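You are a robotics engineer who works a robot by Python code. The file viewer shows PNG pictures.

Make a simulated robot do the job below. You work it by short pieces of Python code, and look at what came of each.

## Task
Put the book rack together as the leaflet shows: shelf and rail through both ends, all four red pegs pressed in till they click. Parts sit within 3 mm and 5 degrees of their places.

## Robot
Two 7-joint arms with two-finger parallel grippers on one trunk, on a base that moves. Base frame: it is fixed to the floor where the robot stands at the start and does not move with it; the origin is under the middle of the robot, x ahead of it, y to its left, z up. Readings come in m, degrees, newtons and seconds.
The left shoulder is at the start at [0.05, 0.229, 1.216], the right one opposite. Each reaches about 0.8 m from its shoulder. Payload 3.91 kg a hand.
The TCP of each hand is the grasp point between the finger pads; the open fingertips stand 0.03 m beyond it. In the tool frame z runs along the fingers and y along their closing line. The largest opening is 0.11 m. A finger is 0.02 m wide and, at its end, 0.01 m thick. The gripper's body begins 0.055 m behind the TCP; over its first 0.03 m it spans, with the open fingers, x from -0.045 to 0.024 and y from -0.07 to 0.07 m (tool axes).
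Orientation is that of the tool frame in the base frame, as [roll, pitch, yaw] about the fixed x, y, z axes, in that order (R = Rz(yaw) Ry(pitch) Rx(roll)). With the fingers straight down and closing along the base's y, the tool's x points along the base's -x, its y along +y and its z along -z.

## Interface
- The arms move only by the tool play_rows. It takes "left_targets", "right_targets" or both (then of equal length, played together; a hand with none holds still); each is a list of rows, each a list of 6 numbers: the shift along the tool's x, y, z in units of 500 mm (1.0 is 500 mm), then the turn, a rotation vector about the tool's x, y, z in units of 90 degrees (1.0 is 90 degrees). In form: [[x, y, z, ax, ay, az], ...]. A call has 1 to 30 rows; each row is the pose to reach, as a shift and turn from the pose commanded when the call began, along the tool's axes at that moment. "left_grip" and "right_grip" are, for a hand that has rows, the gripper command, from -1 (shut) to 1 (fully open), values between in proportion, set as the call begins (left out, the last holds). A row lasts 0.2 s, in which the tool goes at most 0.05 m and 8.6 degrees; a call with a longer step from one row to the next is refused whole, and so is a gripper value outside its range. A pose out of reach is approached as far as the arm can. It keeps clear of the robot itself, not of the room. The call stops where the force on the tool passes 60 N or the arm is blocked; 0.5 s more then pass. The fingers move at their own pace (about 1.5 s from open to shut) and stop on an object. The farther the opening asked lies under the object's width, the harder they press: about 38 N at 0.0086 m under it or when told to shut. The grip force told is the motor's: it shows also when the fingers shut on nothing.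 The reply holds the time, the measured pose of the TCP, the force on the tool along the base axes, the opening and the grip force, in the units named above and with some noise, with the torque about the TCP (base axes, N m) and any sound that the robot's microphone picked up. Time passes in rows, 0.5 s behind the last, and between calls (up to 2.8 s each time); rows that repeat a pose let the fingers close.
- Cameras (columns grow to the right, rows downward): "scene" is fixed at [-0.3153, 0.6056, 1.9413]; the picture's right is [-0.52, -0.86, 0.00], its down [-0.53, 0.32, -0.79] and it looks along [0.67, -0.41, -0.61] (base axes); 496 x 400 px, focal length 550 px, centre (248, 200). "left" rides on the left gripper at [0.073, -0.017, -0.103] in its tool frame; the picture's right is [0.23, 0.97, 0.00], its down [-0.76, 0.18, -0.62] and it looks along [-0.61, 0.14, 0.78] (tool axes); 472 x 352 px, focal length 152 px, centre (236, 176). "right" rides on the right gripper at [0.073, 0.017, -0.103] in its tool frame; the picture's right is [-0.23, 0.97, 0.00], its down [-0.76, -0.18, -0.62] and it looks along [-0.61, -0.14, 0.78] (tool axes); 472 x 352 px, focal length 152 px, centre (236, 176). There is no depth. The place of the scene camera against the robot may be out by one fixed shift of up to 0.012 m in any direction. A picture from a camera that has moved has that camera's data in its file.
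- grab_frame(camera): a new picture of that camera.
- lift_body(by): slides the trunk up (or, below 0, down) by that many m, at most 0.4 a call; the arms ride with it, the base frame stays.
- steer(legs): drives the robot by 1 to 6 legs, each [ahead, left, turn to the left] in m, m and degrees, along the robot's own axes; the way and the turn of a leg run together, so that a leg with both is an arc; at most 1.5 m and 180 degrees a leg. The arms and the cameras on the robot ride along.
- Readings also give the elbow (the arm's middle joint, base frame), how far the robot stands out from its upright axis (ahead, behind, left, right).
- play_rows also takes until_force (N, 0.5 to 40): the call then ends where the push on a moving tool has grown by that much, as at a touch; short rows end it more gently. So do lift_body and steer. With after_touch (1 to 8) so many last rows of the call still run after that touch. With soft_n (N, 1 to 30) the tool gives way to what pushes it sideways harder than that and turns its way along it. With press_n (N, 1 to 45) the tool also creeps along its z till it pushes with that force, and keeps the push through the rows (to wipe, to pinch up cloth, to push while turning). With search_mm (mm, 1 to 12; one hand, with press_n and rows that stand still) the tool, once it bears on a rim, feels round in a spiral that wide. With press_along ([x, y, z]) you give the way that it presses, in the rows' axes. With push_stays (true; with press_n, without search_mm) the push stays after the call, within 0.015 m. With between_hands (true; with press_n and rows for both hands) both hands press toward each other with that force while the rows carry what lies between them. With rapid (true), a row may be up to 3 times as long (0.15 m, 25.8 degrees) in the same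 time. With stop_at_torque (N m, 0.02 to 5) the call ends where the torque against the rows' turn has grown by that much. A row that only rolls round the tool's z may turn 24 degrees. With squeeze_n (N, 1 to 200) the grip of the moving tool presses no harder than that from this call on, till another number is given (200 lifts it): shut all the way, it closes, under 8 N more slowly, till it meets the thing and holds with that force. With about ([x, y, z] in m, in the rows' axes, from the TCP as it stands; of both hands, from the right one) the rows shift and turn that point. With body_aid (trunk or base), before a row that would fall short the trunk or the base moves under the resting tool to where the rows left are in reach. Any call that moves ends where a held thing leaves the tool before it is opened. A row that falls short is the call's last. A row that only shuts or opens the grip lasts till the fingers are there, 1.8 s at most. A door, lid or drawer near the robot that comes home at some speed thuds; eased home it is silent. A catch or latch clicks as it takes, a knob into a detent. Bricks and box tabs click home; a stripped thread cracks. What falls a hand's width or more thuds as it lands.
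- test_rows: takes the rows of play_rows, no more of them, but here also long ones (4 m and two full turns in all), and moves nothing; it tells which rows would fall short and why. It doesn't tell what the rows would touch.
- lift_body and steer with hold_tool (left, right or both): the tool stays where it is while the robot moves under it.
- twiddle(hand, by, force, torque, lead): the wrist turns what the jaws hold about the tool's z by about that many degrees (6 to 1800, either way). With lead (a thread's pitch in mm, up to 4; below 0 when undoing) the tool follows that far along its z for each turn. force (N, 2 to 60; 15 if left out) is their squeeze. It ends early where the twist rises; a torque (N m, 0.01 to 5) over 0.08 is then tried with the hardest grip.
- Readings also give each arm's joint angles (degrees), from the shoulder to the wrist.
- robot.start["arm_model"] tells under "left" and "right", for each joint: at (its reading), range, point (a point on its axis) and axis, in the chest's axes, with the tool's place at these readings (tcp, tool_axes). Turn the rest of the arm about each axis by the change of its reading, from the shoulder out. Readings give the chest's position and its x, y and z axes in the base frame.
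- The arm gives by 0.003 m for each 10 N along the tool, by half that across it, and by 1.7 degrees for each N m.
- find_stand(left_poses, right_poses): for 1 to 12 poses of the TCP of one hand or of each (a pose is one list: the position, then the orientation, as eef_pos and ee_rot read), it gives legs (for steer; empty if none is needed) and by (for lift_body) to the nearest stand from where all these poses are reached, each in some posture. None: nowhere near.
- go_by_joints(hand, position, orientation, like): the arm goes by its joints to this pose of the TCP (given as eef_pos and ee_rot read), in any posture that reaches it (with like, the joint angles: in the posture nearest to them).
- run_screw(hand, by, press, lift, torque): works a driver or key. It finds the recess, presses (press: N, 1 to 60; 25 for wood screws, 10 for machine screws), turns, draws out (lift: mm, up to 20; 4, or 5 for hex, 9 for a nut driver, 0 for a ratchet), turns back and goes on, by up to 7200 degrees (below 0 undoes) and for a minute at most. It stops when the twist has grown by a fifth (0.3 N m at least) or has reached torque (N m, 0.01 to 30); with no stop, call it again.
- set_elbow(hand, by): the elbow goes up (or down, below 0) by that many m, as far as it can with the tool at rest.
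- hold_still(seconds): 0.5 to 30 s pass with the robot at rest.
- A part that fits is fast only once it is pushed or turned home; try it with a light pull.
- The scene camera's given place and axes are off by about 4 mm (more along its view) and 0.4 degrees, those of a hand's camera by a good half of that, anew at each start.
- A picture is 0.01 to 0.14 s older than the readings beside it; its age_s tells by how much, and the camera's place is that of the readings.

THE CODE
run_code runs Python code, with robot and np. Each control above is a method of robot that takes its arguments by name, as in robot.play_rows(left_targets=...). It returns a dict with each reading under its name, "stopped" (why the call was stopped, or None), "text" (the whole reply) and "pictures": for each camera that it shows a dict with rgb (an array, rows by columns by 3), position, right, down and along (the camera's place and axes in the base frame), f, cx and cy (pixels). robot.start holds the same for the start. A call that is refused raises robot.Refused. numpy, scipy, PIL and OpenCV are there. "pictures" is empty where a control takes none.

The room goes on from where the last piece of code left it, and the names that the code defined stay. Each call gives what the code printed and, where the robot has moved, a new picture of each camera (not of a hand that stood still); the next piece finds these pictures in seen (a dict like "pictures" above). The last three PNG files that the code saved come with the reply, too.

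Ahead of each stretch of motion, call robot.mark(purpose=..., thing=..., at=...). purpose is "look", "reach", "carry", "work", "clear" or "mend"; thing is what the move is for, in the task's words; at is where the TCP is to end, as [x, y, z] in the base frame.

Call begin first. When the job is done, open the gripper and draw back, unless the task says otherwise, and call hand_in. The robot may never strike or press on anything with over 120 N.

Request:
begin()

```text
The code runs in /workdir/runs/start0.
time: 0.0
left_eef_pos: [0.3963, 0.5385, 1.1505]
left_ee_rot: [-179.9, 0.0, -179.9]
left_wrist_force: [0.0, 0.3, 1.0]
left_moment: [-0.02, 0.01, -0.01]
left_width: 0.1101
left_finger_force: 0.1
left_joint angles: [-14.9, 110.3, 16.4, 83.8, 109.4, -92.7, -0.2]
left_elbow: [0.0977, 0.5165, 1.3198]
right_eef_pos: [0.3213, -0.1446, 1.1668]
right_ee_rot: [-180.0, -0.1, -179.9]
right_wrist_force: [0.4, -0.8, -0.7]
right_moment: [0.02, -0.04, -0.02]
right_width: 0.1097
right_finger_force: 0.1
right_joint angles: [93.0, 41.1, -62.8, 125.0, -70.4, 112.1, -91.7]
right_elbow: [0.2959, -0.4189, 1.2356]
trunk travel left (down, up): [-0.436, 0.067]
robot x, y, heading: [0.0025, -0.0018, -0.1]
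stands out: [0.442, 0.295, 0.608, 0.488]
chest position: [0.0002, -0.0003, 1.2157]
chest axes: [[1.0, 0.0, 0.0], [0.0, 1.0, 0.0], [0.0, 0.0, 1.0]]
at 0 s; pictures: scene, right, left
```

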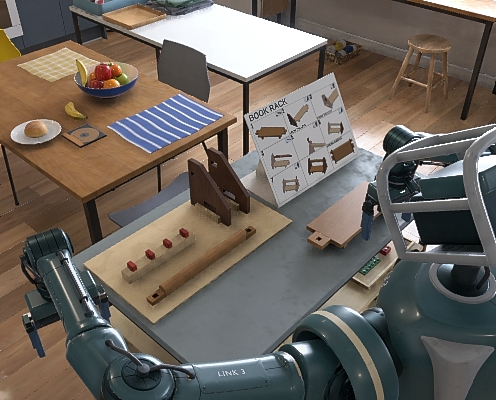

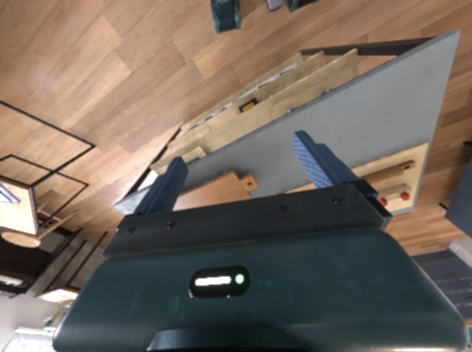

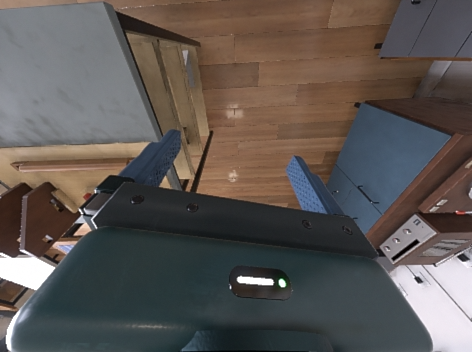

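```python
from PIL import Image
import cv2, json
print(robot.start.keys())
p=robot.start['pictures']
for k,v in p.items():
    print(k,{a:(b if a!='rgb' else b.shape) for a,b in v.items()})
def crop(img,box,s,name):
    im=Image.fromarray(img).crop(box)
    im=im.resize((int(im.width*s),int(im.height*s)),Image.BICUBIC)
    im.save(name)
fr=[robot.grab_frame(camera='scene') for i in range(12)]
print(fr[0].keys(), fr[0]['text'])
S=np.mean([f['pictures']['scene']['rgb'].astype(float) for f in fr],0).astype(np.uint8)
crop(S,(235,60,375,210),7,'a.png')
crop(S,(70,130,300,330),5,'b.png')
crop(S,(280,150,420,290),7,'c.png')
print(robot.start['arm_model'])
```

```text
dict_keys(['stopped', 'text', 'time', 'left_eef_pos', 'left_ee_rot', 'left_wrist_force', 'left_moment', 'left_width', 'left_finger_force', 'left_joint angles', 'left_elbow', 'right_eef_pos', 'right_ee_rot', 'right_wrist_force', 'right_moment', 'right_width', 'right_finger_force', 'right_joint angles', 'right_elbow', 'trunk travel left (down, up)', 'robot x, y, heading', 'stands out', 'chest position', 'chest axes', 'pictures', 'arm_model'])
scene {'position': array([-0.3153,  0.6056,  1.9413]), 'right': array([-0.5181, -0.8553,  0.    ]), 'down': array([-0.5254,  0.3183, -0.7891]), 'along': array([ 0.6749, -0.4088, -0.6143]), 'f': 549.5, 'cx': 248.0, 'cy': 200.0, 'age_s': 0.04, 'rgb': (400, 496, 3)}
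right {'position': array([ 0.2494, -0.1266,  1.2697]), 'right': array([2.269e-01, 9.739e-01, 2.000e-04]), 'down': array([ 0.7617, -0.1776,  0.6231]), 'along': array([ 0.6069, -0.1413, -0.7822]), 'f': 151.6, 'cx': 236.0, 'cy': 176.0, 'age_s': 0.025, 'rgb': (352, 472, 3)}
left {'position': array([0.3225, 0.5193, 1.2524]), 'right': array([-2.276e-01,  9.737e-01, -9.000e-04]), 'down': array([0.7622, 0.1787, 0.6223]), 'along': array([ 0.6061,  0.1409, -0.7828]), 'f': 151.6, 'cx': 236.0, 'cy': 176.0, 'age_s': 0.038, 'rgb': (352, 472, 3)}
dict_keys(['stopped', 'text', 'taken', 'pictures']) taken
{'left': {'at': [-14.89, 110.25, 16.43, 83.81, 109.42, -92.66, -0.17], 'range': [[-66.0, 170.0], [-23.0, 147.0], [-147.0, 147.0], [2.0, 144.0], [-164.0, 164.0], [-115.0, 115.0], [-172.0, 172.0]], 'point': [[0.05, 0.1646, 0.0], [0.05, 0.229, 0.0], [0.0583, 0.3163, 0.0311], [0.0975, 0.5179, 0.1039], [0.193, 0.5371, 0.115], [0.3968, 0.5379, 0.1243], [0.3968, 0.5379, 0.0693]], 'axis': [[0.0, -1.0, 0.0], [0.9664, 0.0, -0.2569], [-0.0889, -0.9382, -0.3345], [0.0421, 0.332, -0.9423], [-0.9989, -0.0039, -0.046], [0.0039, -1.0, 0.0006], [0.0003, 0.0006, 1.0]], 'slides': [False, False, False, False, False, False, False], 'tcp': [0.3967, 0.5378, -0.0657], 'tool_axes': [[-1.0, -0.0009, 0.0003], [-0.0009, 1.0, -0.0006], [-0.0003, -0.0006, -1.0]]}, 'right': {'at': [92.98, 41.07, -62.84, 124.98, -70.39, 112.08, -91.67], 'range': [[-66.0, 170.0], [-23.0, 147.0], [-147.0, 147.0], [2.0, 144.0], [-164.0, 164.0], [-115.0, 115.0], [-172.0, 172.0]], 'point': [[0.05, -0.1646, 0.0], [0.05, -0.229, 0.0], [0.12, -0.2901, 0.0037], [0.2946, -0.4192, 0.0219], [0.316, -0.3334, 0.0642], [0.3215, -0.1444, 0.1409], [0.3215, -0.1444, 0.0859]], 'axis': [[0.0, -1.0, 0.0], [0.0521, 0.0, -0.9986], [0.7529, -0.6569, 0.0393],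 [-0.3458, -0.3441, 0.8729], [0.0271, 0.9263, 0.3759], [-0.9996, 0.0293, 0.0], [0.0, 0.0, -1.0]], 'slides': [False, False, False, False, False, False, False], 'tcp': [0.3215, -0.1444, -0.0491], 'tool_axes': [[-1.0, 0.0001, 0.0], [0.0001, 1.0, 0.0], [0.0, 0.0, -1.0]]}}
at 0 s; pictures: a.png, b.png, c.png
```

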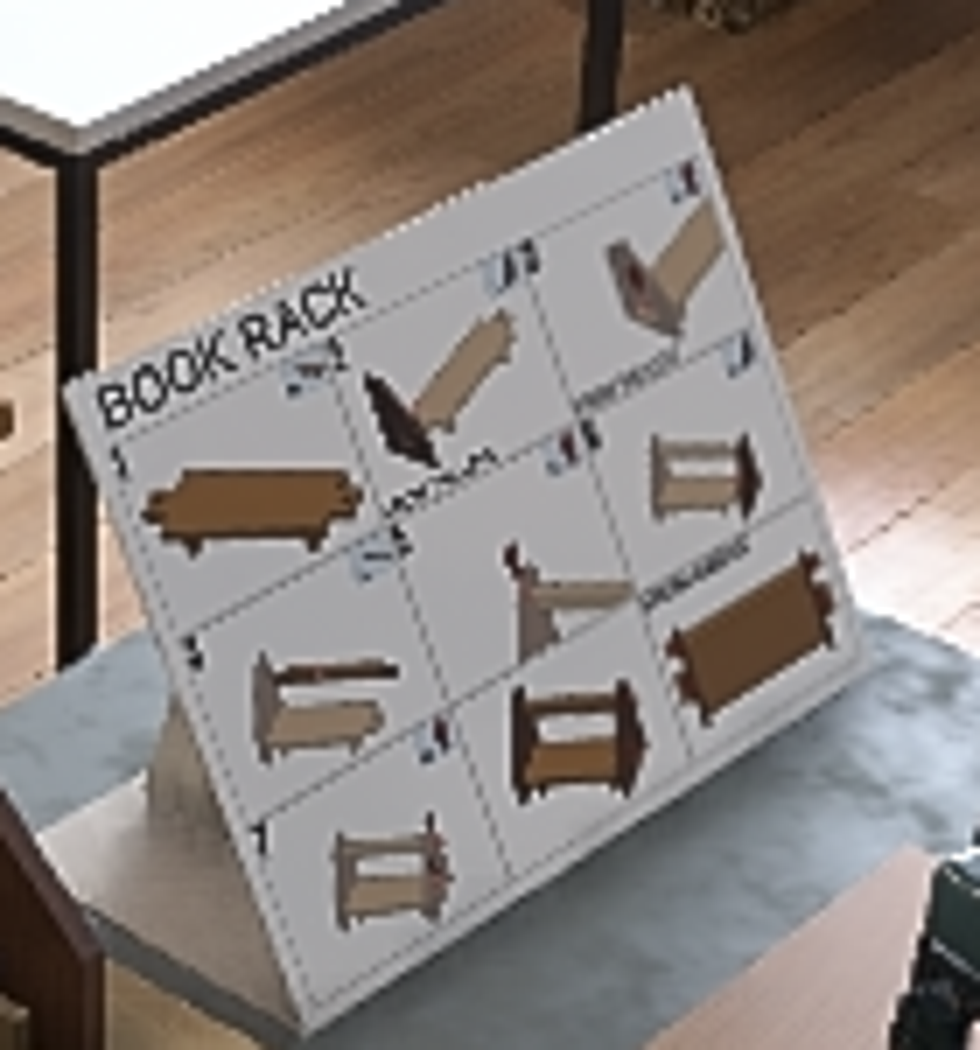

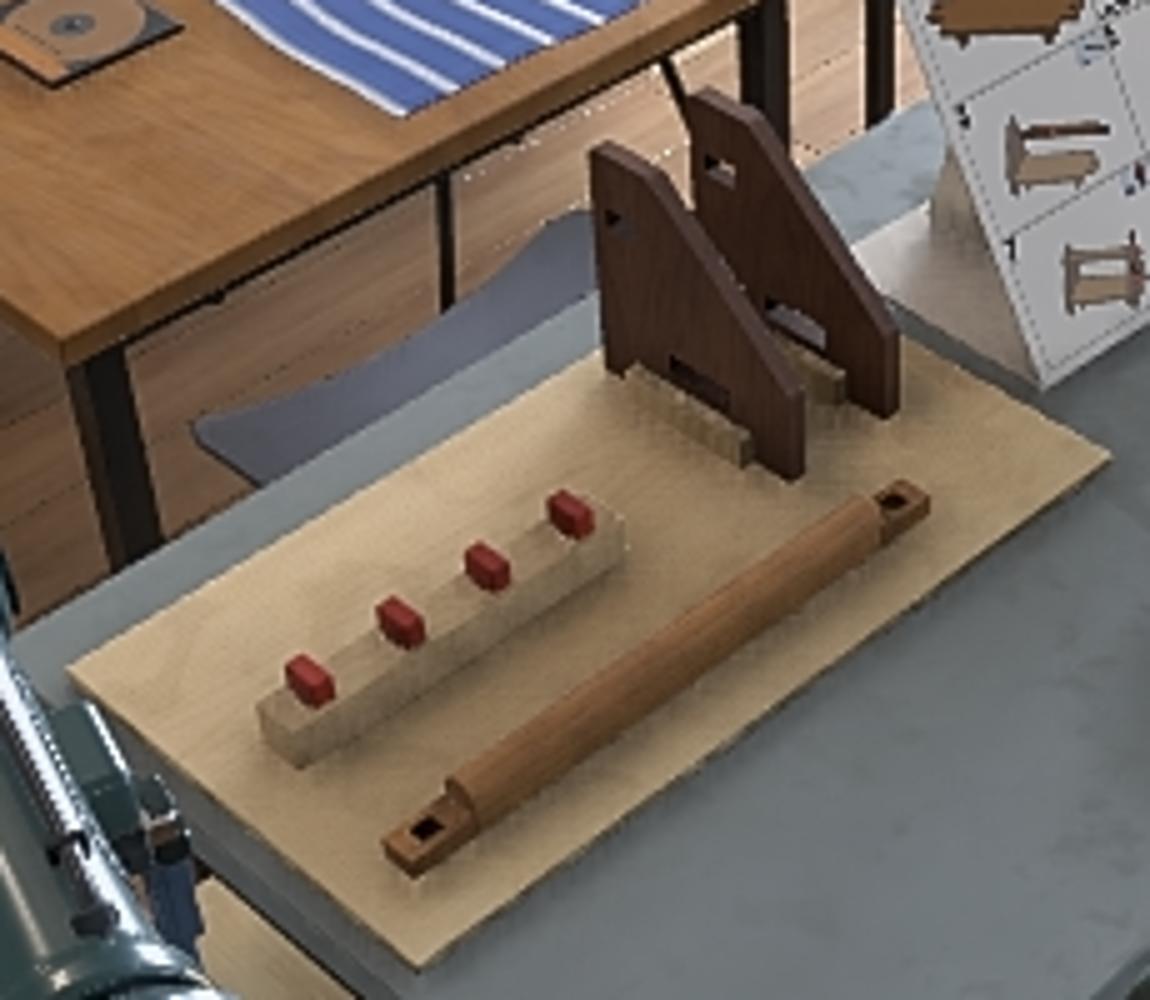

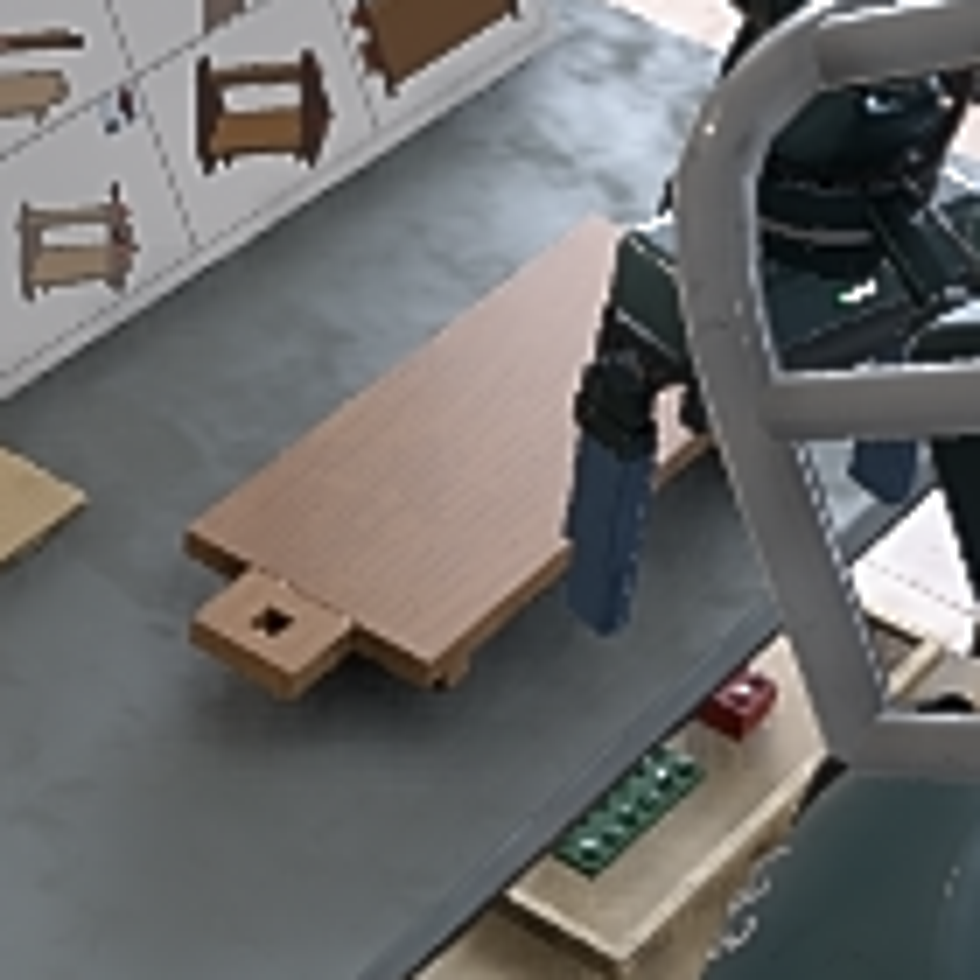

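```python
def avg(cam,n=10):
    fr=[robot.grab_frame(camera=cam)['pictures'][cam] for i in range(n)]
    d=dict(fr[-1]); d['rgb']=np.mean([f['rgb'].astype(float) for f in fr],0).round().astype(np.uint8)
    for k in ['position','right','down','along']:
        d[k]=np.mean([f[k] for f in fr],0)
    return d
S0=avg('scene',30); L0=avg('left'); R0=avg('right')
src=np.float32([[65,385],[685,85],[872,655],[305,1035]])/7+np.float32([235,60])-0.5
dst=np.float32([[0,0],[1200,0],[1200,1000],[0,1000]])
H=cv2.getPerspectiveTransform(src,dst)
Image.fromarray(cv2.warpPerspective(S0['rgb'],H,(1200,1000),flags=cv2.INTER_LANCZOS4)).save('a.png')
crop(L0['rgb'],(0,0,236,290),4,'b.png')
crop(R0['rgb'],(100,20,472,240),3.5,'c.png')
```

```text
at 0 s; pictures: a.png, b.png, c.png
```

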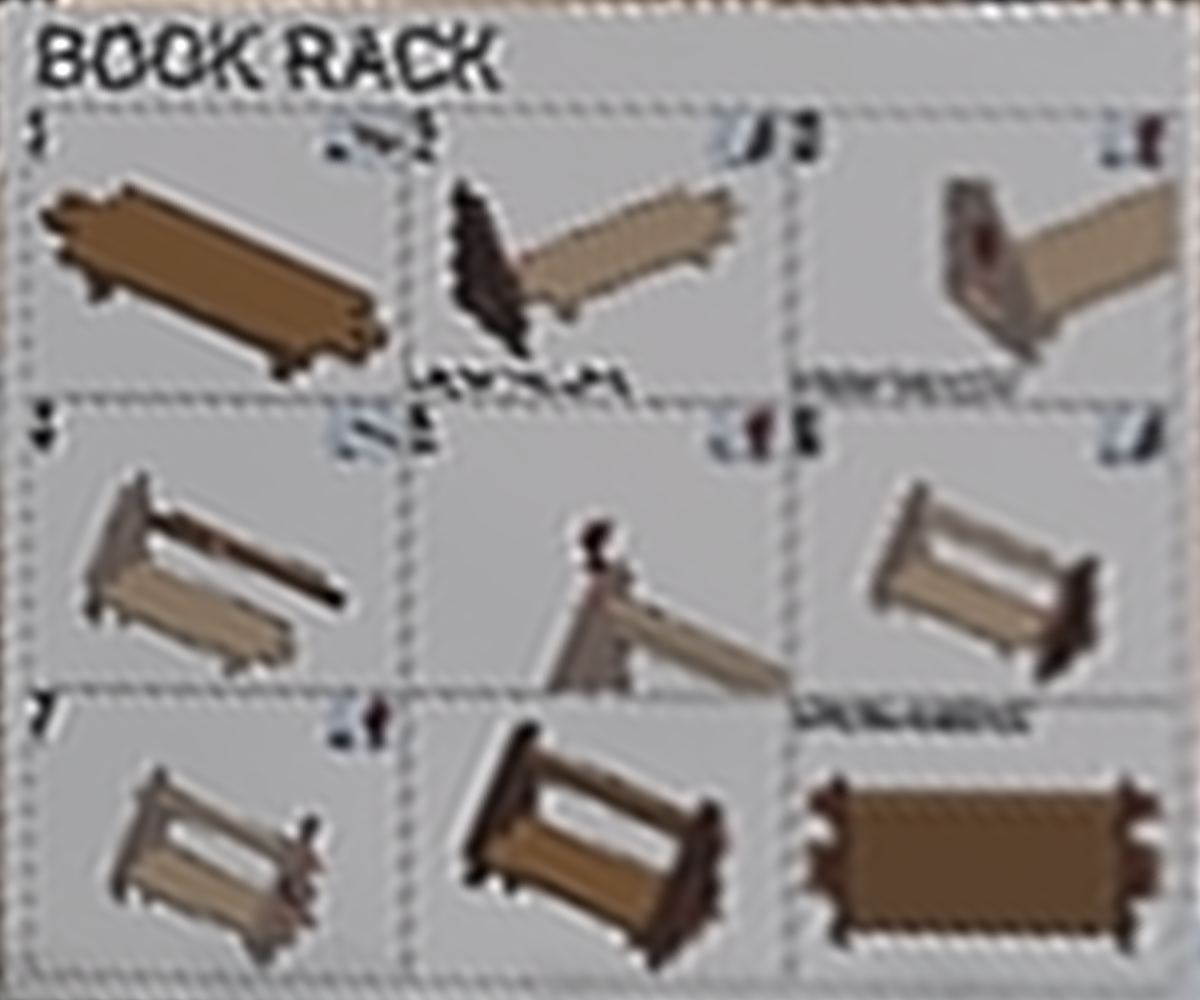

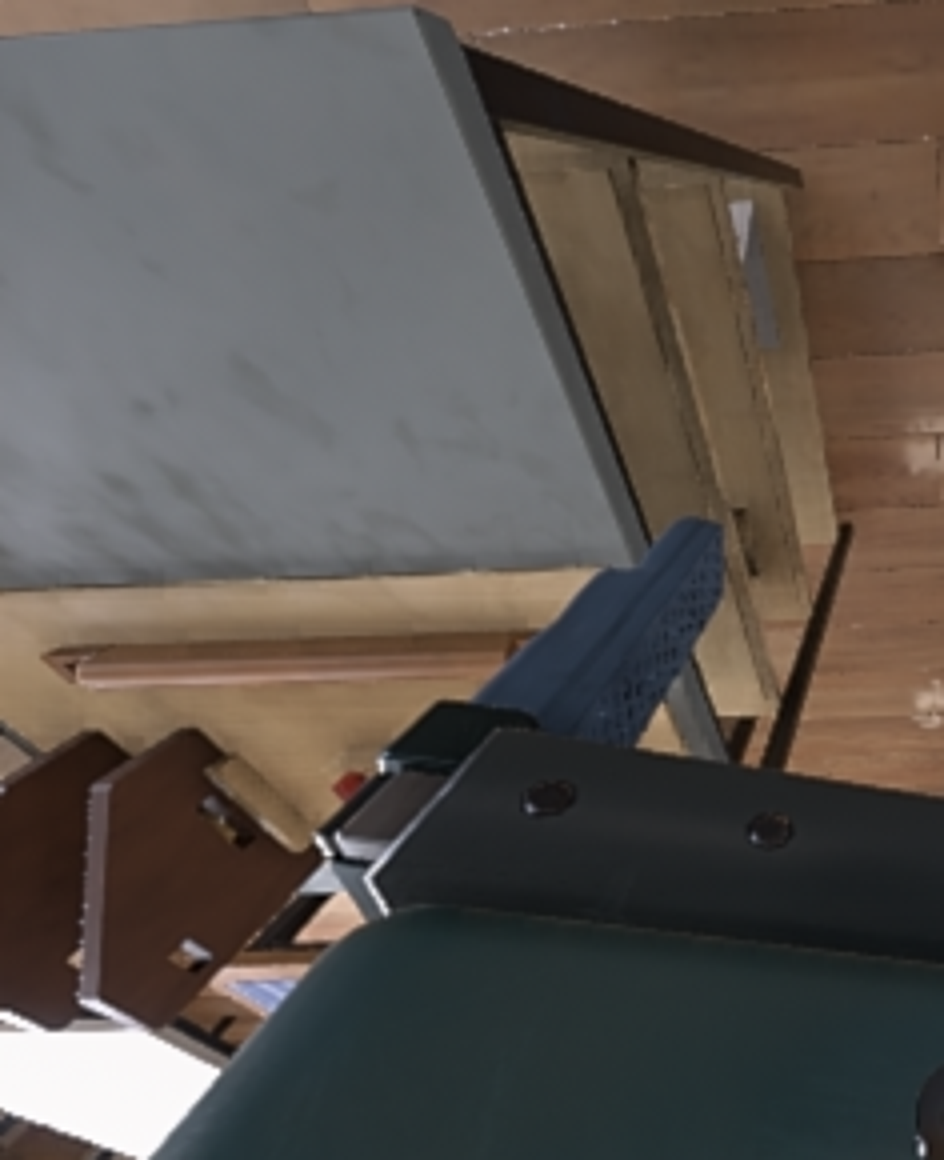

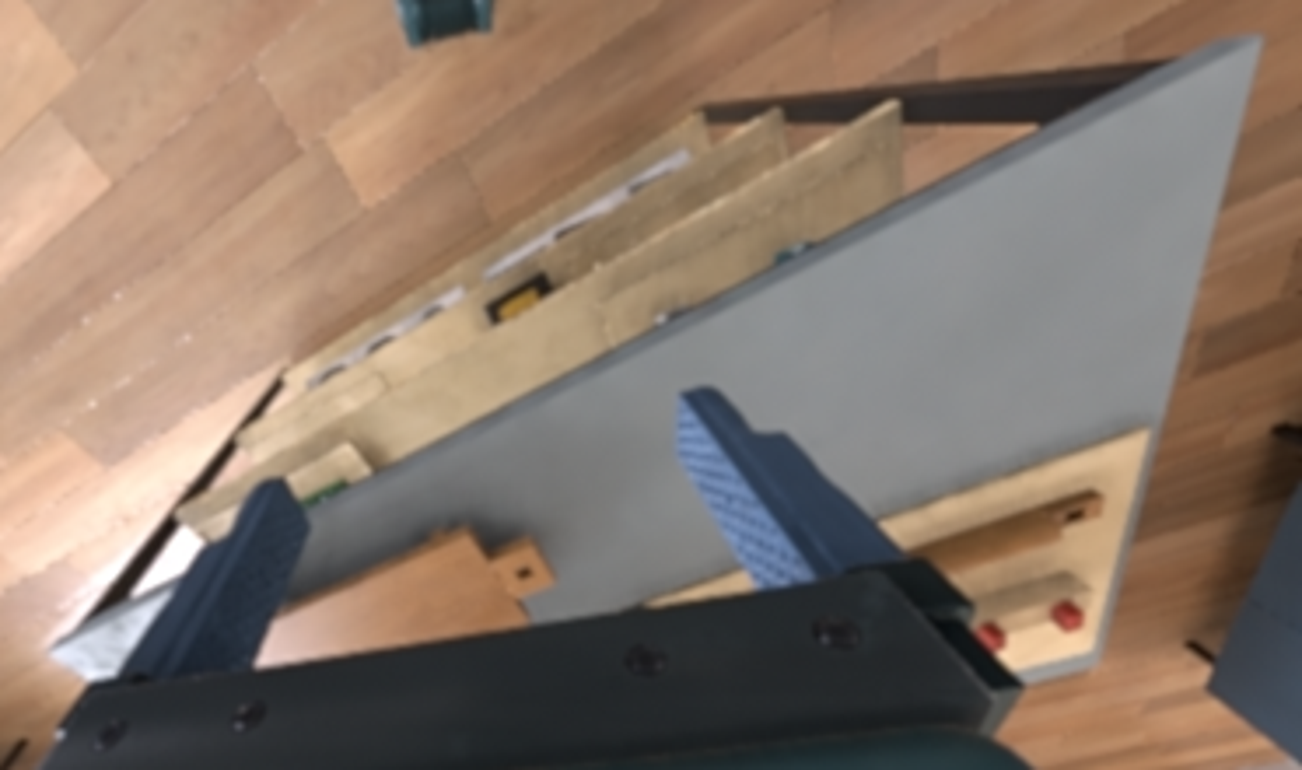

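```python
np.set_printoptions(precision=4,suppress=True,linewidth=150)
def ray(c,uv):
    d=np.array(c['along'])+np.array(c['right'])*(uv[0]-c['cx'])/c['f']+np.array(c['down'])*(uv[1]-c['cy'])/c['f']
    return np.array(c['position']),d/np.linalg.norm(d)
def proj(c,P):
    d=np.asarray(P,float)-c['position']; z=d@c['along']
    return np.stack([c['cx']+c['f']*(d@c['right'])/z,c['cy']+c['f']*(d@c['down'])/z],-1)
def tri(*obs):
    A=np.zeros((3,3));b=np.zeros(3)
    for c,uv in obs:
        o,d=ray(c,uv);M=np.eye(3)-np.outer(d,d);A+=M;b+=M@o
    P=np.linalg.solve(A,b)
    return P,[np.round(proj(c,P)-uv,1) for c,uv in obs]
def onz(c,uv,z):
    o,d=ray(c,uv);return o+d*(z-o[2])/d[2]
def onplane(c,uv,p0,n):
    o,d=ray(c,uv);return o+d*((np.asarray(p0)-o)@n)/(d@n)
sb=lambda x,y:np.array([x/5+70,y/5+130]); sc=lambda x,y:np.array([x/7+280,y/7+150]); sa=lambda x,y:np.array([x/7+235,y/7+60])
rc=lambda x,y:np.array([x/3.5+100,y/3.5+20]); lb=lambda x,y:np.array([x/4,y/4])
print('mat corner',tri((S0,sb(420,968)),(R0,rc(1150,428))))
print('table corner',tri((L0,lb(415,10)),(R0,rc(1261,38))))
print('shelf hole',tri((S0,sc(272,622)),(R0,rc(524,573))))
print('shelf corner',tri((S0,sc(428,665)),(R0,rc(468,530))))
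print('rail hole',tri((S0,sb(427,828)),(R0,rc(1076,516))))
print('peg',tri((S0,sb(310,680)),(R0,rc(1067,615))))
print('end front top',tri((S0,sb(790,397)),(L0,lb(104,785))))
print('end front top',tri((S0,sb(790,397)),(L0,lb(190,727))))
print('end front bot',tri((S0,sb(793,479)),(L0,lb(190,727))))
print('end top rear',tri((S0,sb(591,152)),(L0,lb(155,1028))))
print('end top front',tri((S0,sb(645,180)),(L0,lb(100,998))))
print('end hole',tri((S0,sb(619,222)),(L0,lb(191,956))))
```

```text
mat corner (array([0.5518, 0.3498, 0.8817]), [array([-0.4, -1. ]), array([-0.2, -1. ])])
table corner (array([0.3077, 0.2906, 0.8786]), [array([0.2, 1.8]), array([ 0.9, -1.6])])
shelf hole (array([ 0.5615, -0.1558,  0.9152]), [array([-0.3, -0.6]), array([-0.1, -0.6])])
shelf corner (array([ 0.5085, -0.1937,  0.9128]), [array([0.1, 0.1]), array([0. , 0.1])])
rail hole (array([0.6202, 0.3141, 0.8968]), [array([-0.3, -0.9]), array([-0.2, -0.8])])
peg (array([0.7254, 0.3314, 0.92  ]), [array([-0.1, -0.5]), array([-0.1, -0.4])])
end front top (array([0.7512, 0.0249, 0.9615]), [array([0.3, 0.5]), array([0. , 0.6])])
end front top (array([ 0.7991, -0.0114,  0.8885]), [array([3.5, 6.9]), array([-1.4,  7. ])])
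end front bot (array([0.7508, 0.0249, 0.9006]), [array([0.2, 0.5]), array([-0. ,  0.5])])
end top rear (array([0.9016, 0.067 , 1.0562]), [array([0.9, 0.7]), array([0.6, 1. ])])
end top front (array([0.8611, 0.053 , 1.0551]), [array([0.9, 0.7]), array([0.5, 1.1])])
end hole (array([0.8871, 0.0584, 1.0112]), [array([1.2, 1. ]), array([0.6, 1.4])])
at 0 s; pictures: none, as the robot has not moved
```

```python
def ortho(c,z,x0,x1,y0,y1,res,name=None,grid=0.05):
    xs=np.arange(x1,x0,-res);ys=np.arange(y1,y0,-res)
    X,Y=np.meshgrid(xs,ys,indexing='ij');P=np.stack([X,Y,np.full_like(X,z)],-1)
    uv=proj(c,P)-0.5
    im=cv2.remap(c['rgb'],uv[...,0].astype(np.float32),uv[...,1].astype(np.float32),cv2.INTER_CUBIC)
    if grid:
        ov=im.copy()
        for x in np.arange(np.ceil(x0/grid)*grid,x1,grid):
            r=int(round((x1-x)/res));cv2.line(ov,(0,r),(im.shape[1],r),(0,255,255),1);cv2.putText(ov,'%.2f'%x,(2,r-2),0,0.4,(255,255,0),1);cv2.putText(im,'%.2f'%x,(2,r-2),0,0.4,(255,255,0),1)
        for y in np.arange(np.ceil(y0/grid)*grid,y1,grid):
            r=int(round((y1-y)/res));cv2.line(ov,(r,0),(r,im.shape[0]),(0,255,255),1);cv2.putText(ov,'%.2f'%y,(r+2,12),0,0.4,(255,255,0),1);cv2.putText(im,'%.2f'%y,(r+2,12),0,0.4,(255,255,0),1)
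        im=cv2.addWeighted(im,0.7,ov,0.3,0)
    if name: Image.fromarray(im).save(name)
    return im
ortho(S0,0.88,0.25,1.1,-0.8,0.5,0.001,'a.png');
for n,p in dict(sh_nl=sc(428,665),sh_fl=sc(184,533),sh_fr=sc(594,213),t1=sc(190,620),t2=sc(289,680),t3=sc(352,624),t4=sc(252,568),hole=sc(272,622)).items(): print(n,onz(S0,p,0.913))
for n,p in dict(h1=sb(427,828),h2=sb(893,499)).items(): print(n,onz(S0,p,0.897))
for n,p in dict(p1=sb(310,675),p2=sb(401,616),p3=sb(487,560),p4=sb(571,508)).items(): print(n,onz(S0,p,0.925))
```

```text
sh_nl [ 0.5087 -0.1937  0.913 ]
sh_fl [ 0.6232 -0.1585  0.913 ]
sh_fr [ 0.7082 -0.4505  0.913 ]
t1 [ 0.5787 -0.1292  0.913 ]
t2 [ 0.5301 -0.1416  0.913 ]
t3 [ 0.5434 -0.183   0.913 ]
t4 [ 0.5913 -0.1693  0.913 ]
hole [ 0.5608 -0.1564  0.913 ]
h1 [0.6168 0.3148 0.897 ]
h2 [ 0.7111 -0.0181  0.897 ]
p1 [0.7218 0.3319 0.925 ]
p2 [0.7386 0.2734 0.925 ]
p3 [0.7554 0.2154 0.925 ]
p4 [0.7706 0.157  0.925 ]
at 0 s; pictures: a.png
```

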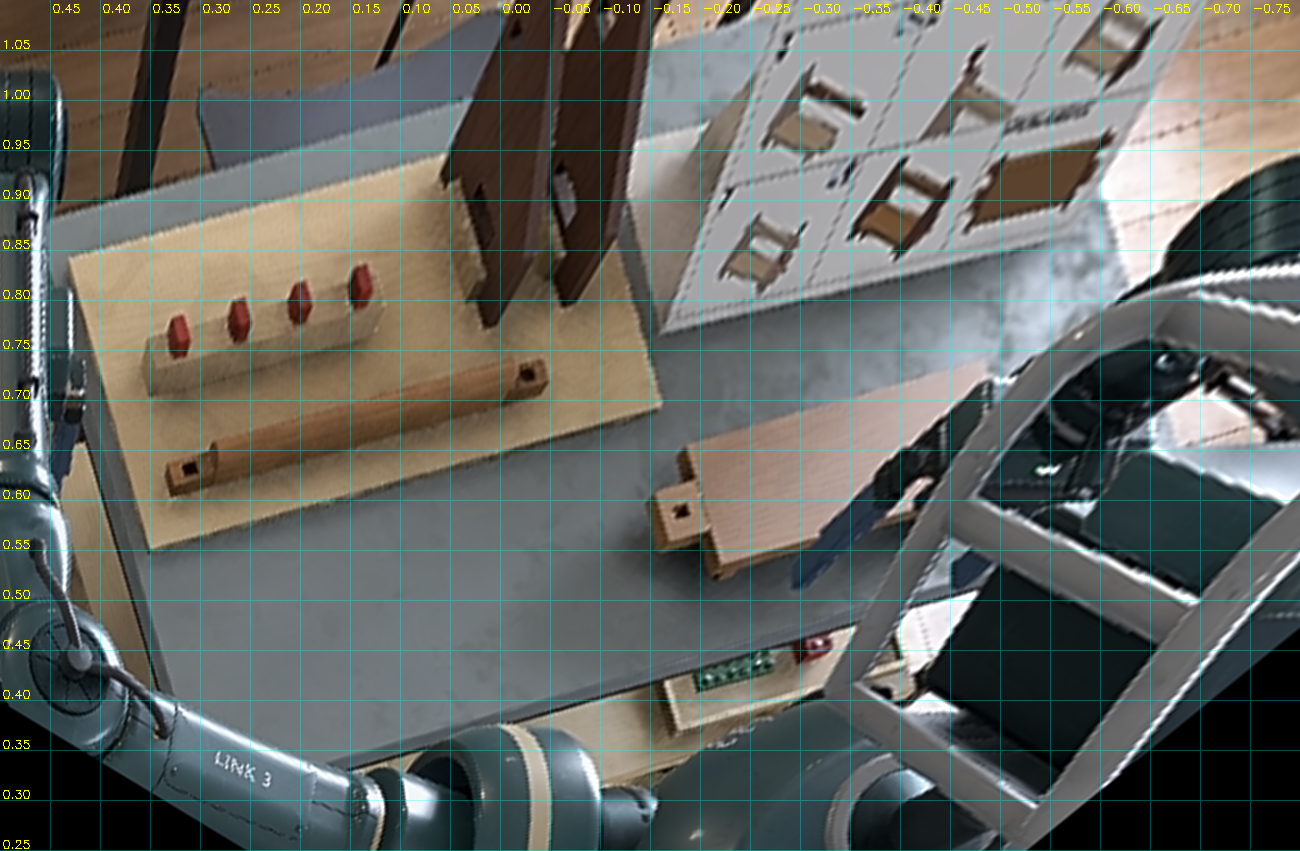

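```python
from scipy.spatial.transform import Rotation as Rot, Slerp
TH=np.radians(15.7)
RT=Rot.from_euler('z',TH).as_matrix()
U,V,Z=RT.T
def W(p): return np.asarray(p,float)@RT.T
def T(p): return np.asarray(p,float)@RT
print('leg foot',T(tri((L0,lb(802,180)),(R0,rc(700,108)))[0]))
for a,b in [((790,188),(700,113)),((722,178),(780,108)),((632,160),(780,108)),((610,168),(897,100)),((503,130),(897,100))]:
    P,e=tri((L0,lb(*a)),(R0,rc(*b)));print(T(P),e)
for z in [0,0.1,0.2,0.3]: print('wheel',onz(R0,(216,33),z),onz(R0,(240,29),z))
for p in [(357,103),(323,185),(378,56),(211,131)]: print('floor',T(onz(L0,p,0)))
crop(L0['rgb'],(0,0,472,352),2.5,'a.png');crop(R0['rgb'],(0,0,472,352),2.5,'b.png');crop(S0['rgb'],(0,0,496,400),2.5,'c.png')
def frame(zdir,xdir):
    z=np.array(zdir,float);z/=np.linalg.norm(z);x=np.array(xdir,float);x-=z*(x@z);x/=np.linalg.norm(x)
    return np.stack([x,np.cross(z,x),z],1)
def eul(R): return Rot.from_matrix(R).as_euler('xyz',degrees=True)
for sg in [1,-1]:
  for xs in [1,-1]:
    R=RT@frame([0,-sg*np.sin(0.7),-np.cos(0.7)],[0,0,xs])
    pose=list(W([0.785,0.0,0.93]))+list(eul(R))
    for h in ['left','right']:
        r=robot.find_stand(**{h+'_poses':[pose]});print(sg,xs,h,r['text'])
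```

```text
leg foot [ 0.3886  0.1888 -0.0178]
[0.3949 0.1758 0.0154] [array([ 0.1, -0.9]), array([-0.1,  0.9])]
[0.394  0.1689 0.3574] [array([ 0.2, -2.3]), array([-0.4,  2.2])]
[0.3774 0.1209 0.4741] [array([ 0., -5.]), array([-0.6,  4.6])]
[0.3936 0.1589 0.6235] [array([-0. , -5.8]), array([-1.2,  5.4])]
[0.3758 0.1221 0.6908] [array([-0.5, -7. ]), array([-1.4,  6.2])]
wheel [ 0.1182 -0.2214  0.    ] [ 0.1343 -0.0748  0.    ]
wheel [ 0.1286 -0.2139  0.1   ] [ 0.1433 -0.0788  0.1   ]
wheel [ 0.1389 -0.2064  0.2   ] [ 0.1524 -0.0829  0.2   ]
wheel [ 0.1492 -0.199   0.3   ] [ 0.1615 -0.087   0.3   ]
floor [0.7752 1.3208 0.    ]
floor [1.6147 1.3236 0.    ]
floor [ 0.4943  1.3296 -0.    ]
floor [0.9457 0.1758 0.    ]
1 1 left legs: [[0.0, 0.225, 0.0], [0.0, 0.0, -60.0]]
by: -0.1
1 1 right legs: [[0.225, 0.6, 0.0]]
by: 0.0
1 -1 left legs: [[0.0, 0.225, 0.0], [0.0, 0.0, -60.0]]
by: -0.1
1 -1 right legs: [[0.225, 0.6, 0.0]]
by: 0.0
-1 1 left legs: [[0.075, -0.075, 0.0], [0.0, 0.0, -60.0]]
by: -0.1
-1 1 right legs: [[0.45, 0.675, 0.0]]
by: 0.0
-1 -1 left legs: [[0.075, -0.075, 0.0], [0.0, 0.0, -60.0]]
by: -0.1
-1 -1 right legs: [[0.45, 0.675, 0.0]]
by: 0.0
at 0 s; pictures: scene, a.png, b.png, c.png
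```

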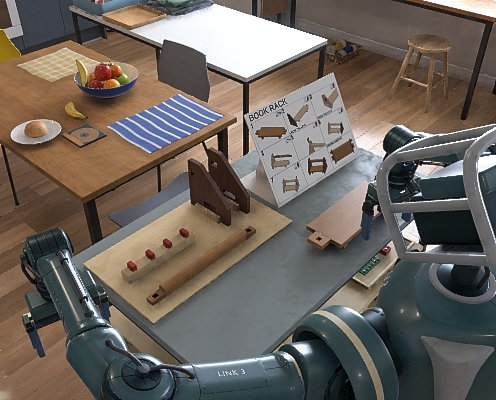

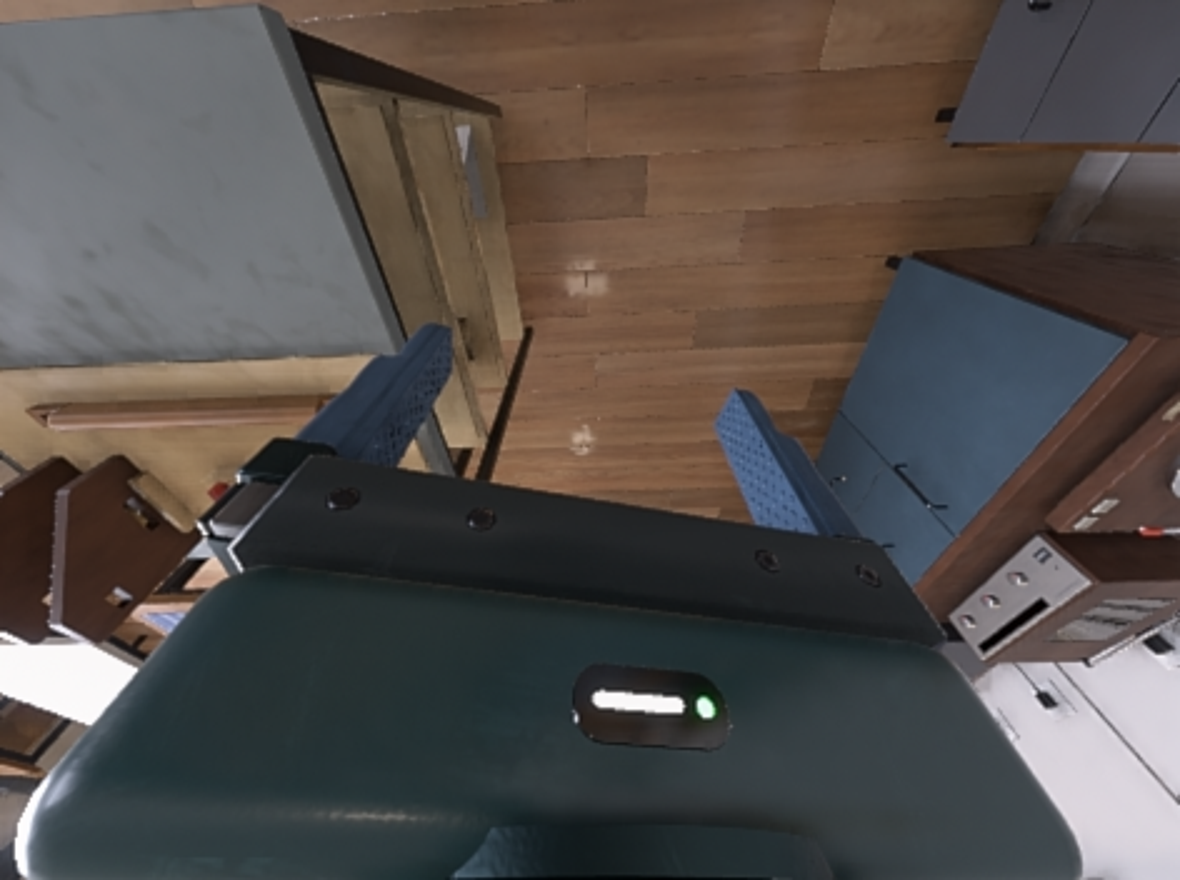

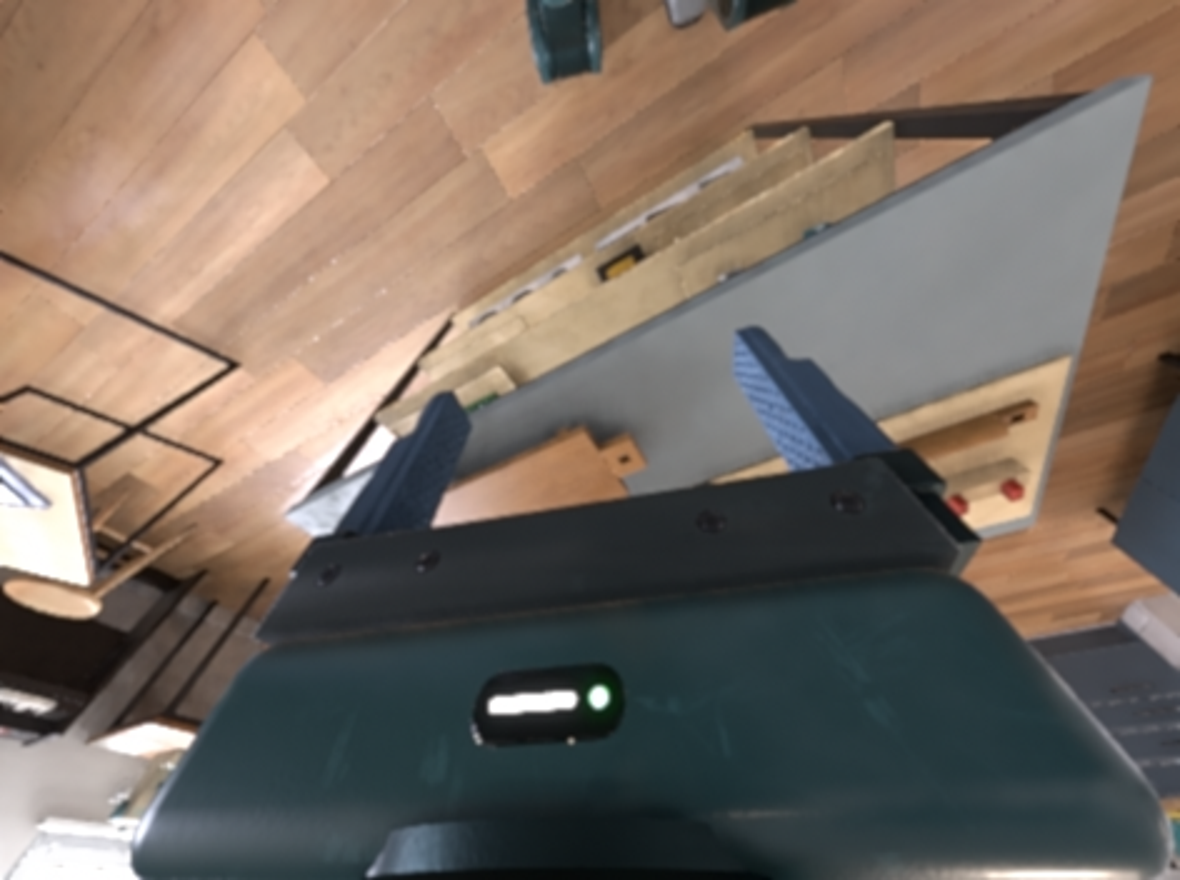

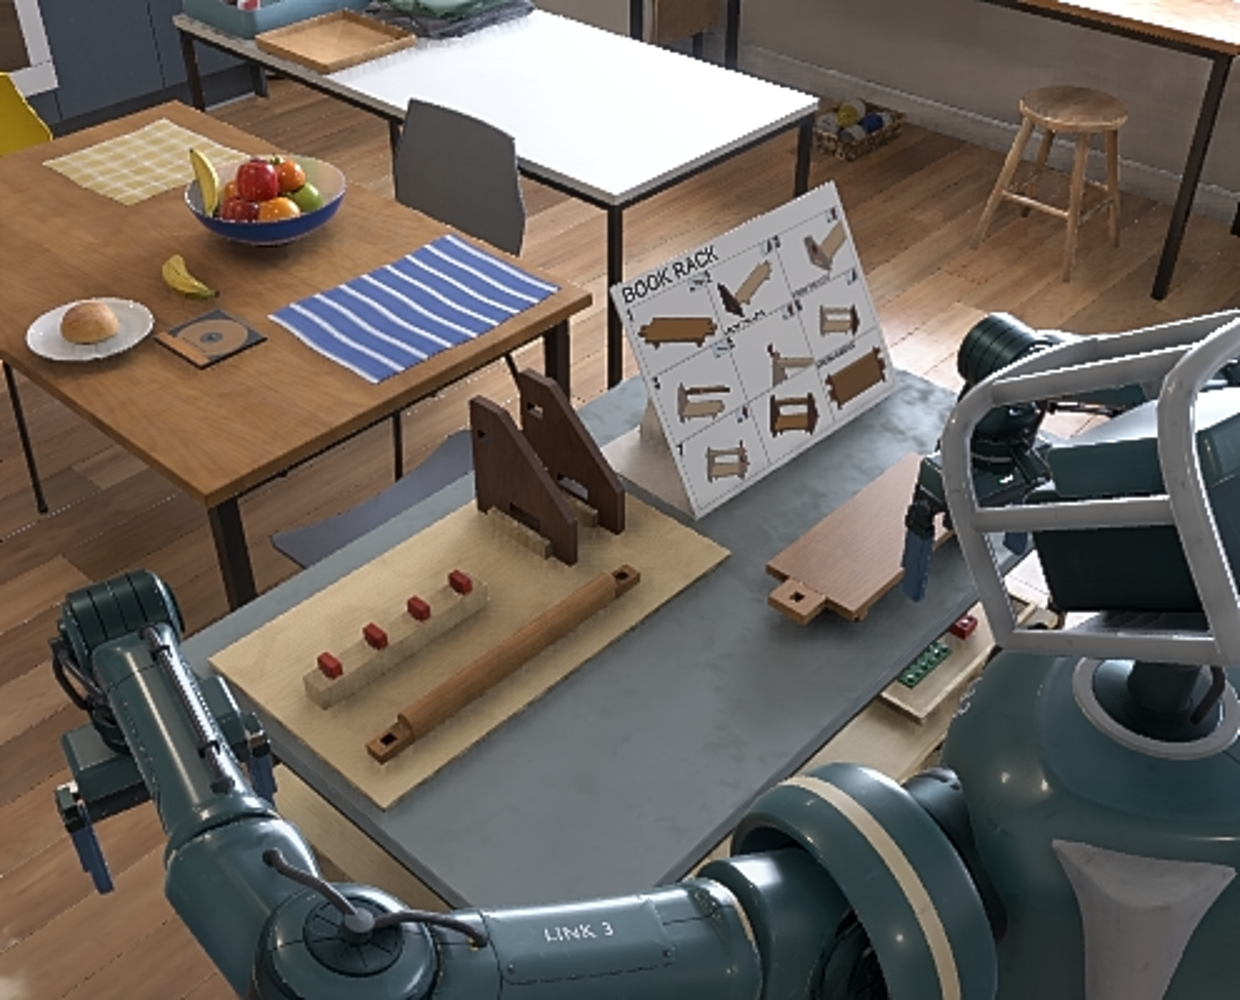

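```python
for z in [0,0.15,0.3,0.5]: print(z,[onz(R0,p,z)[:2] for p in [(216,33),(240,29),(274,10),(291,11),(316,0)]])
for p in [(377,300),(385,275),(377,175),(378,315)]: print(p,[onplane(S0,p,[0,y,0],np.array([0,1.,0])) for y in [0,0.05,0.1]])
print('table edge',[T(onz(R0,p,0.88))[:2] for p in [(460,30.5),(300,113),(200,162),(114,205)]],[T(onz(S0,p,0.88))[:2] for p in [sc(780,593),sc(360,975),(381,157)]])
AM=robot.start['arm_model']
def fk(h,q,full=False):
    m=AM[h];R=np.eye(3);t=np.zeros(3);pts=[];axs=[]
    for i in range(7):
        a=np.array(m['axis'][i]);a=a/np.linalg.norm(a);p=np.array(m['point'][i])
        pts.append(R@p+t);axs.append(R@a)
        Ri=Rot.from_rotvec(a*np.radians(q[i]-m['at'][i])).as_matrix()
        t=R@(p-Ri@p)+t;R=R@Ri
    P=R@np.array(m['tcp'])+t;Rt=R@np.array(m['tool_axes']).T
    return (P,Rt,np.array(pts),np.array(axs)) if full else (P,Rt)
for h in ['left','right']:
    P,R,pts,axs=fk(h,[0]*7,True);print(h,P,R,pts,axs,sep='\n')
for e in [2,10,16,25,40,50,60,144]:
    pts=fk('left',[0,0,0,e,0,0,0],True)[2];print(e,np.linalg.norm(pts[5]-pts[1]))
```

```text
0 [array([ 0.1182, -0.2214]), array([ 0.1343, -0.0748]), array([0.1018, 0.1312]), array([0.1278, 0.2258]), array([0.1164, 0.3616])]
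0.15 [array([ 0.1337, -0.2102]), array([ 0.1479, -0.0809]), array([0.1192, 0.1007]), array([0.1422, 0.1842]), array([0.1321, 0.3039])]
0.3 [array([ 0.1492, -0.199 ]), array([ 0.1615, -0.087 ]), array([0.1366, 0.0703]), array([0.1566, 0.1426]), array([0.1478, 0.2462])]
0.5 [array([ 0.1699, -0.1841]), array([ 0.1796, -0.0952]), array([0.1599, 0.0297]), array([0.1757, 0.087 ]), array([0.1688, 0.1693])]
(377, 300) [array([0.1871, 0.    , 1.1093]), array([0.1456, 0.05  , 1.178 ]), array([0.1041, 0.1   , 1.2467])]
(385, 275) [array([0.1808, 0.    , 1.1856]), array([0.1399, 0.05  , 1.248 ]), array([0.0989, 0.1   , 1.3104])]
(377, 175) [array([0.2448, 0.    , 1.38  ]), array([0.1985, 0.05  , 1.4264]), array([0.1523, 0.1   , 1.4727])]
(378, 315) [array([0.1767, 0.    , 1.0744]), array([0.1361, 0.05  , 1.146 ]), array([0.0954, 0.1   , 1.2176])]
table edge [array([0.3754, 0.1937]), array([ 0.3798, -0.1046]), array([ 0.3767, -0.4091]), array([ 0.3758, -0.8225])] [array([ 0.3749, -0.4921]), array([ 0.375 , -0.1993]), array([ 0.6194, -0.8234])]
left
[ 0.05    0.2291 -0.8   ]
[[-1.      0.0002  0.0001]
 [ 0.0002  1.      0.    ]
 [-0.0001  0.     -1.    ]]
[[ 0.05    0.1646  0.    ]
 [ 0.05    0.229   0.    ]
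 [ 0.05    0.229  -0.093 ]
 [ 0.0701  0.229  -0.31  ]
 [ 0.0501  0.2291 -0.406 ]
 [ 0.05    0.2291 -0.61  ]
 [ 0.05    0.2291 -0.665 ]]
[[ 0.     -1.      0.    ]
 [ 1.      0.      0.0001]
 [-0.      0.      1.    ]
 [-0.0001 -1.     -0.    ]
 [-0.     -0.      1.    ]
 [-0.0001 -1.     -0.    ]
 [-0.0001 -0.      1.    ]]
right
[ 0.0501 -0.2289 -0.8   ]
[[-1.     -0.0001  0.0001]
 [-0.0001  1.      0.0001]
 [-0.0001  0.0001 -1.    ]]
[[ 0.05   -0.1646  0.    ]
 [ 0.05   -0.229   0.    ]
 [ 0.0501 -0.229  -0.093 ]
 [ 0.0701 -0.2289 -0.31  ]
 [ 0.0501 -0.2289 -0.4059]
 [ 0.0501 -0.2289 -0.61  ]
 [ 0.0501 -0.2289 -0.665 ]]
[[ 0.     -1.      0.    ]
 [-1.      0.     -0.0001]
 [ 0.0001  0.0001 -1.    ]
 [ 0.0001 -1.     -0.0001]
 [ 0.0002  0.0001 -1.    ]
 [ 0.0001 -1.     -0.0001]
 [ 0.0001  0.0001 -1.    ]]
2 0.610625354425444
10 0.6111937981874
16 0.6096661616230671
25 0.6042448947926443
40 0.5869601065826257
50 0.56983378359671
60 0.5483722237110555
144 0.22685916770725703
at 0 s; pictures: none, as the robot has not moved
```

```python
def ik_step(h,q,P,R,n=30):
    q=np.array(q,float);lim=np.array(AM[h]['range'])
    for i in range(n):
        p,r,pts,axs=fk(h,q,True)
        e=np.r_[P-p,0.3*Rot.from_matrix(R@r.T).as_rotvec()]
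        if np.linalg.norm(e)<2e-4:break
        J=np.vstack([np.cross(axs,p-pts).T,0.3*axs.T])
        dq=J.T@np.linalg.solve(J@J.T+1e-4*np.eye(6),e)
        q=np.clip(q+np.degrees(dq),lim[:,0],lim[:,1])
    return q,np.linalg.norm(e),pts[3]
def sim(h,q,chest,poses):
    p0,r0=fk(h,q)
    for name,P,R in poses:
        P=np.array(P)-chest;sl=Slerp([0,1],Rot.from_matrix([r0,R]));em=0
        for s in np.linspace(0,1,25)[1:]:
            q,e,el=ik_step(h,q,p0+(P-p0)*s,sl(s).as_matrix());em=max(em,e)
        print(h,name,np.round(q),'err %.4f'%em,'elbow',np.round(el+chest,2));p0,r0=P,R
def Rside(sg,deg):  # hand comes from the +v (sg=1) or -v side, camera on top
    a=np.radians(deg);return frame([0,-sg*np.sin(a),-np.cos(a)],[0,-sg*np.cos(a),np.sin(a)])
def Rfwd(deg,top=False):
    a=np.radians(deg);s=1 if top else -1;return frame([np.sin(a),0,-np.cos(a)],[s*np.cos(a),0,s*np.sin(a)])
ch=np.array([0.165,-0.03,1.136])
for top in [False,True]:
  sim('left',AM['left']['at'],ch,[('end',[0.79,-0.179,1.0],Rfwd(45,top)),('fit',[0.485,-0.05,1.0],Rfwd(45,top)),('peg',[0.785,0.15,0.935],Rside(1,60)),('in',[0.5,-0.02,0.935],Rside(1,60)),('peg',[0.785,0.09,0.935],Rside(1,60)),('in',[0.56,-0.02,1.04],Rside(1,60)),('rail',[0.56,-0.25,1.035],Rside(1,45))])
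  sim('right',AM['right']['at'],ch,[('ten',[0.5,-0.66,0.92],Rside(-1,45)),('ten2',[0.5,-0.42,0.92],Rside(-1,45)),('rail',[0.68,-0.05,0.92],Rside(-1,45)),('railin',[0.56,-0.23,1.035],Rside(-1,45)),('end',[0.79,-0.259,1.0],Rfwd(45,top)),('fit',[0.485,-0.42,1.0],Rfwd(45,top)),('peg',[0.785,-0.08,0.935],Rside(-1,60)),('in',[0.5,-0.42,0.935],Rside(-1,60)),('peg',[0.785,-0.02,0.935],Rside(-1,60)),('in',[0.56,-0.42,1.04],Rside(-1,60))])
```

```text
left end [-66. 147.  72.  90.  58. -74. 105.] err 0.4407 elbow [0.46 0.35 1.24]
left fit [ -66.  147.   80.  141.   65. -103.  141.] err 0.4176 elbow [0.46 0.35 1.24]
left peg [-66. 143.  60.  56. 164. -66.  79.] err 0.2307 elbow [0.46 0.37 1.23]
left in [-66. 137.  50. 128. 164.  -6.  92.] err 0.2186 elbow [0.44 0.4  1.22]
left peg [-66. 147.  62.  60. 164. -58.  82.] err 0.2337 elbow [0.47 0.35 1.24]
left in [-62. 137.  57. 118. 164. -23. 108.] err 0.2208 elbow [0.43 0.4  1.24]
left rail [-66. 147.  72. 103. 107. -27. 172.] err 0.2658 elbow [0.46 0.35 1.24]
right ten [  72.   65.  -79.    9.  -61.  115. -142.] err 0.0283 elbow [ 0.36 -0.53  1.1 ]
right ten2 [ 59.  95. -76. 101. -44.  73. -98.] err 0.0002 elbow [ 0.21 -0.57  1.14]
right rail [ 73.  32. -80.  85. -72.  56. -49.] err 0.0000 elbow [ 0.48 -0.41  1.06]
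right railin [ 78.  72. -69. 115. -56.  70. -51.] err 0.0002 elbow [ 0.33 -0.55  1.12]
right end [  87.   47.  -86.   95. -128.   63. -123.] err 0.0000 elbow [ 0.44 -0.47  1.13]
right fit [  85.  121.  -87.  144. -115.   48. -143.] err 0.0306 elbow [ 0.07 -0.53  1.15]
right peg [ 73.  19. -72.  44. -51.  68. -81.] err 0.0199 elbow [ 0.5  -0.34  1.05]
right in [  48.   93.  -70.   94.  -27.   79. -108.] err 0.0000 elbow [ 0.22 -0.57  1.14]
right peg [ 73.  12. -72.  42. -53.  65. -78.] err 0.0001 elbow [ 0.51 -0.31  1.05]
right in [ 64.  85. -62.  86. -32.  91. -88.] err 0.0000 elbow [ 0.26 -0.57  1.12]
left end [ -66.  147.   34.  137.  -55. -115.  172.] err 0.7598 elbow [0.45 0.36 1.26]
left fit [ -57.  147.   69.  143. -114.   91. -172.] err 0.7777 elbow [0.45 0.35 1.28]
left peg [ -66.  132.   63.   74. -164. -100. -172.] err 0.5937 elbow [0.46 0.35 1.24]
left in [ -66.  137.   65.  114. -164.  -41. -172.] err 0.5885 elbow [0.44 0.4  1.23]
left peg [ -66.  139.   65.   72. -164.  -93. -172.] err 0.6002 elbow [0.46 0.35 1.24]
left in [ -66.  143.   75.   94. -164.  -66. -172.] err 0.5927 elbow [0.45 0.37 1.24]
left rail [ -66.  147.   78.   80. -164.  -62. -172.] err 0.5961 elbow [0.46 0.35 1.24]
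right ten [  72.   65.  -79.    9.  -61.  115. -142.] err 0.0283 elbow [ 0.36 -0.53  1.1 ]
right ten2 [ 59.  95. -76. 101. -44.  73. -98.] err 0.0002 elbow [ 0.21 -0.57  1.14]
right rail [ 73.  32. -80.  85. -72.  56. -49.] err 0.0000 elbow [ 0.48 -0.41  1.06]
right railin [ 78.  72. -69. 115. -56.  70. -51.] err 0.0002 elbow [ 0.33 -0.55  1.12]
right end [  83.   46.  -81.   95. -130.   66.   55.] err 0.0000 elbow [ 0.44 -0.47  1.11]
right fit [  78.  122.  -82.  144. -115.   45.   39.] err 0.0309 elbow [ 0.07 -0.53  1.17]
right peg [ 73.  19. -71.  44. -52.  69. -81.] err 0.0220 elbow [ 0.5  -0.34  1.05]
right in [  46.   93.  -68.   94.  -27.   78. -109.] err 0.0000 elbow [ 0.22 -0.57  1.14]
right peg [ 73.  12. -71.  42. -54.  65. -78.] err 0.0001 elbow [ 0.51 -0.31  1.05]
right in [ 62.  85. -60.  86. -33.  91. -88.] err 0.0000 elbow [ 0.26 -0.57  1.12]
at 0 s; pictures: none, as the robot has not moved
```

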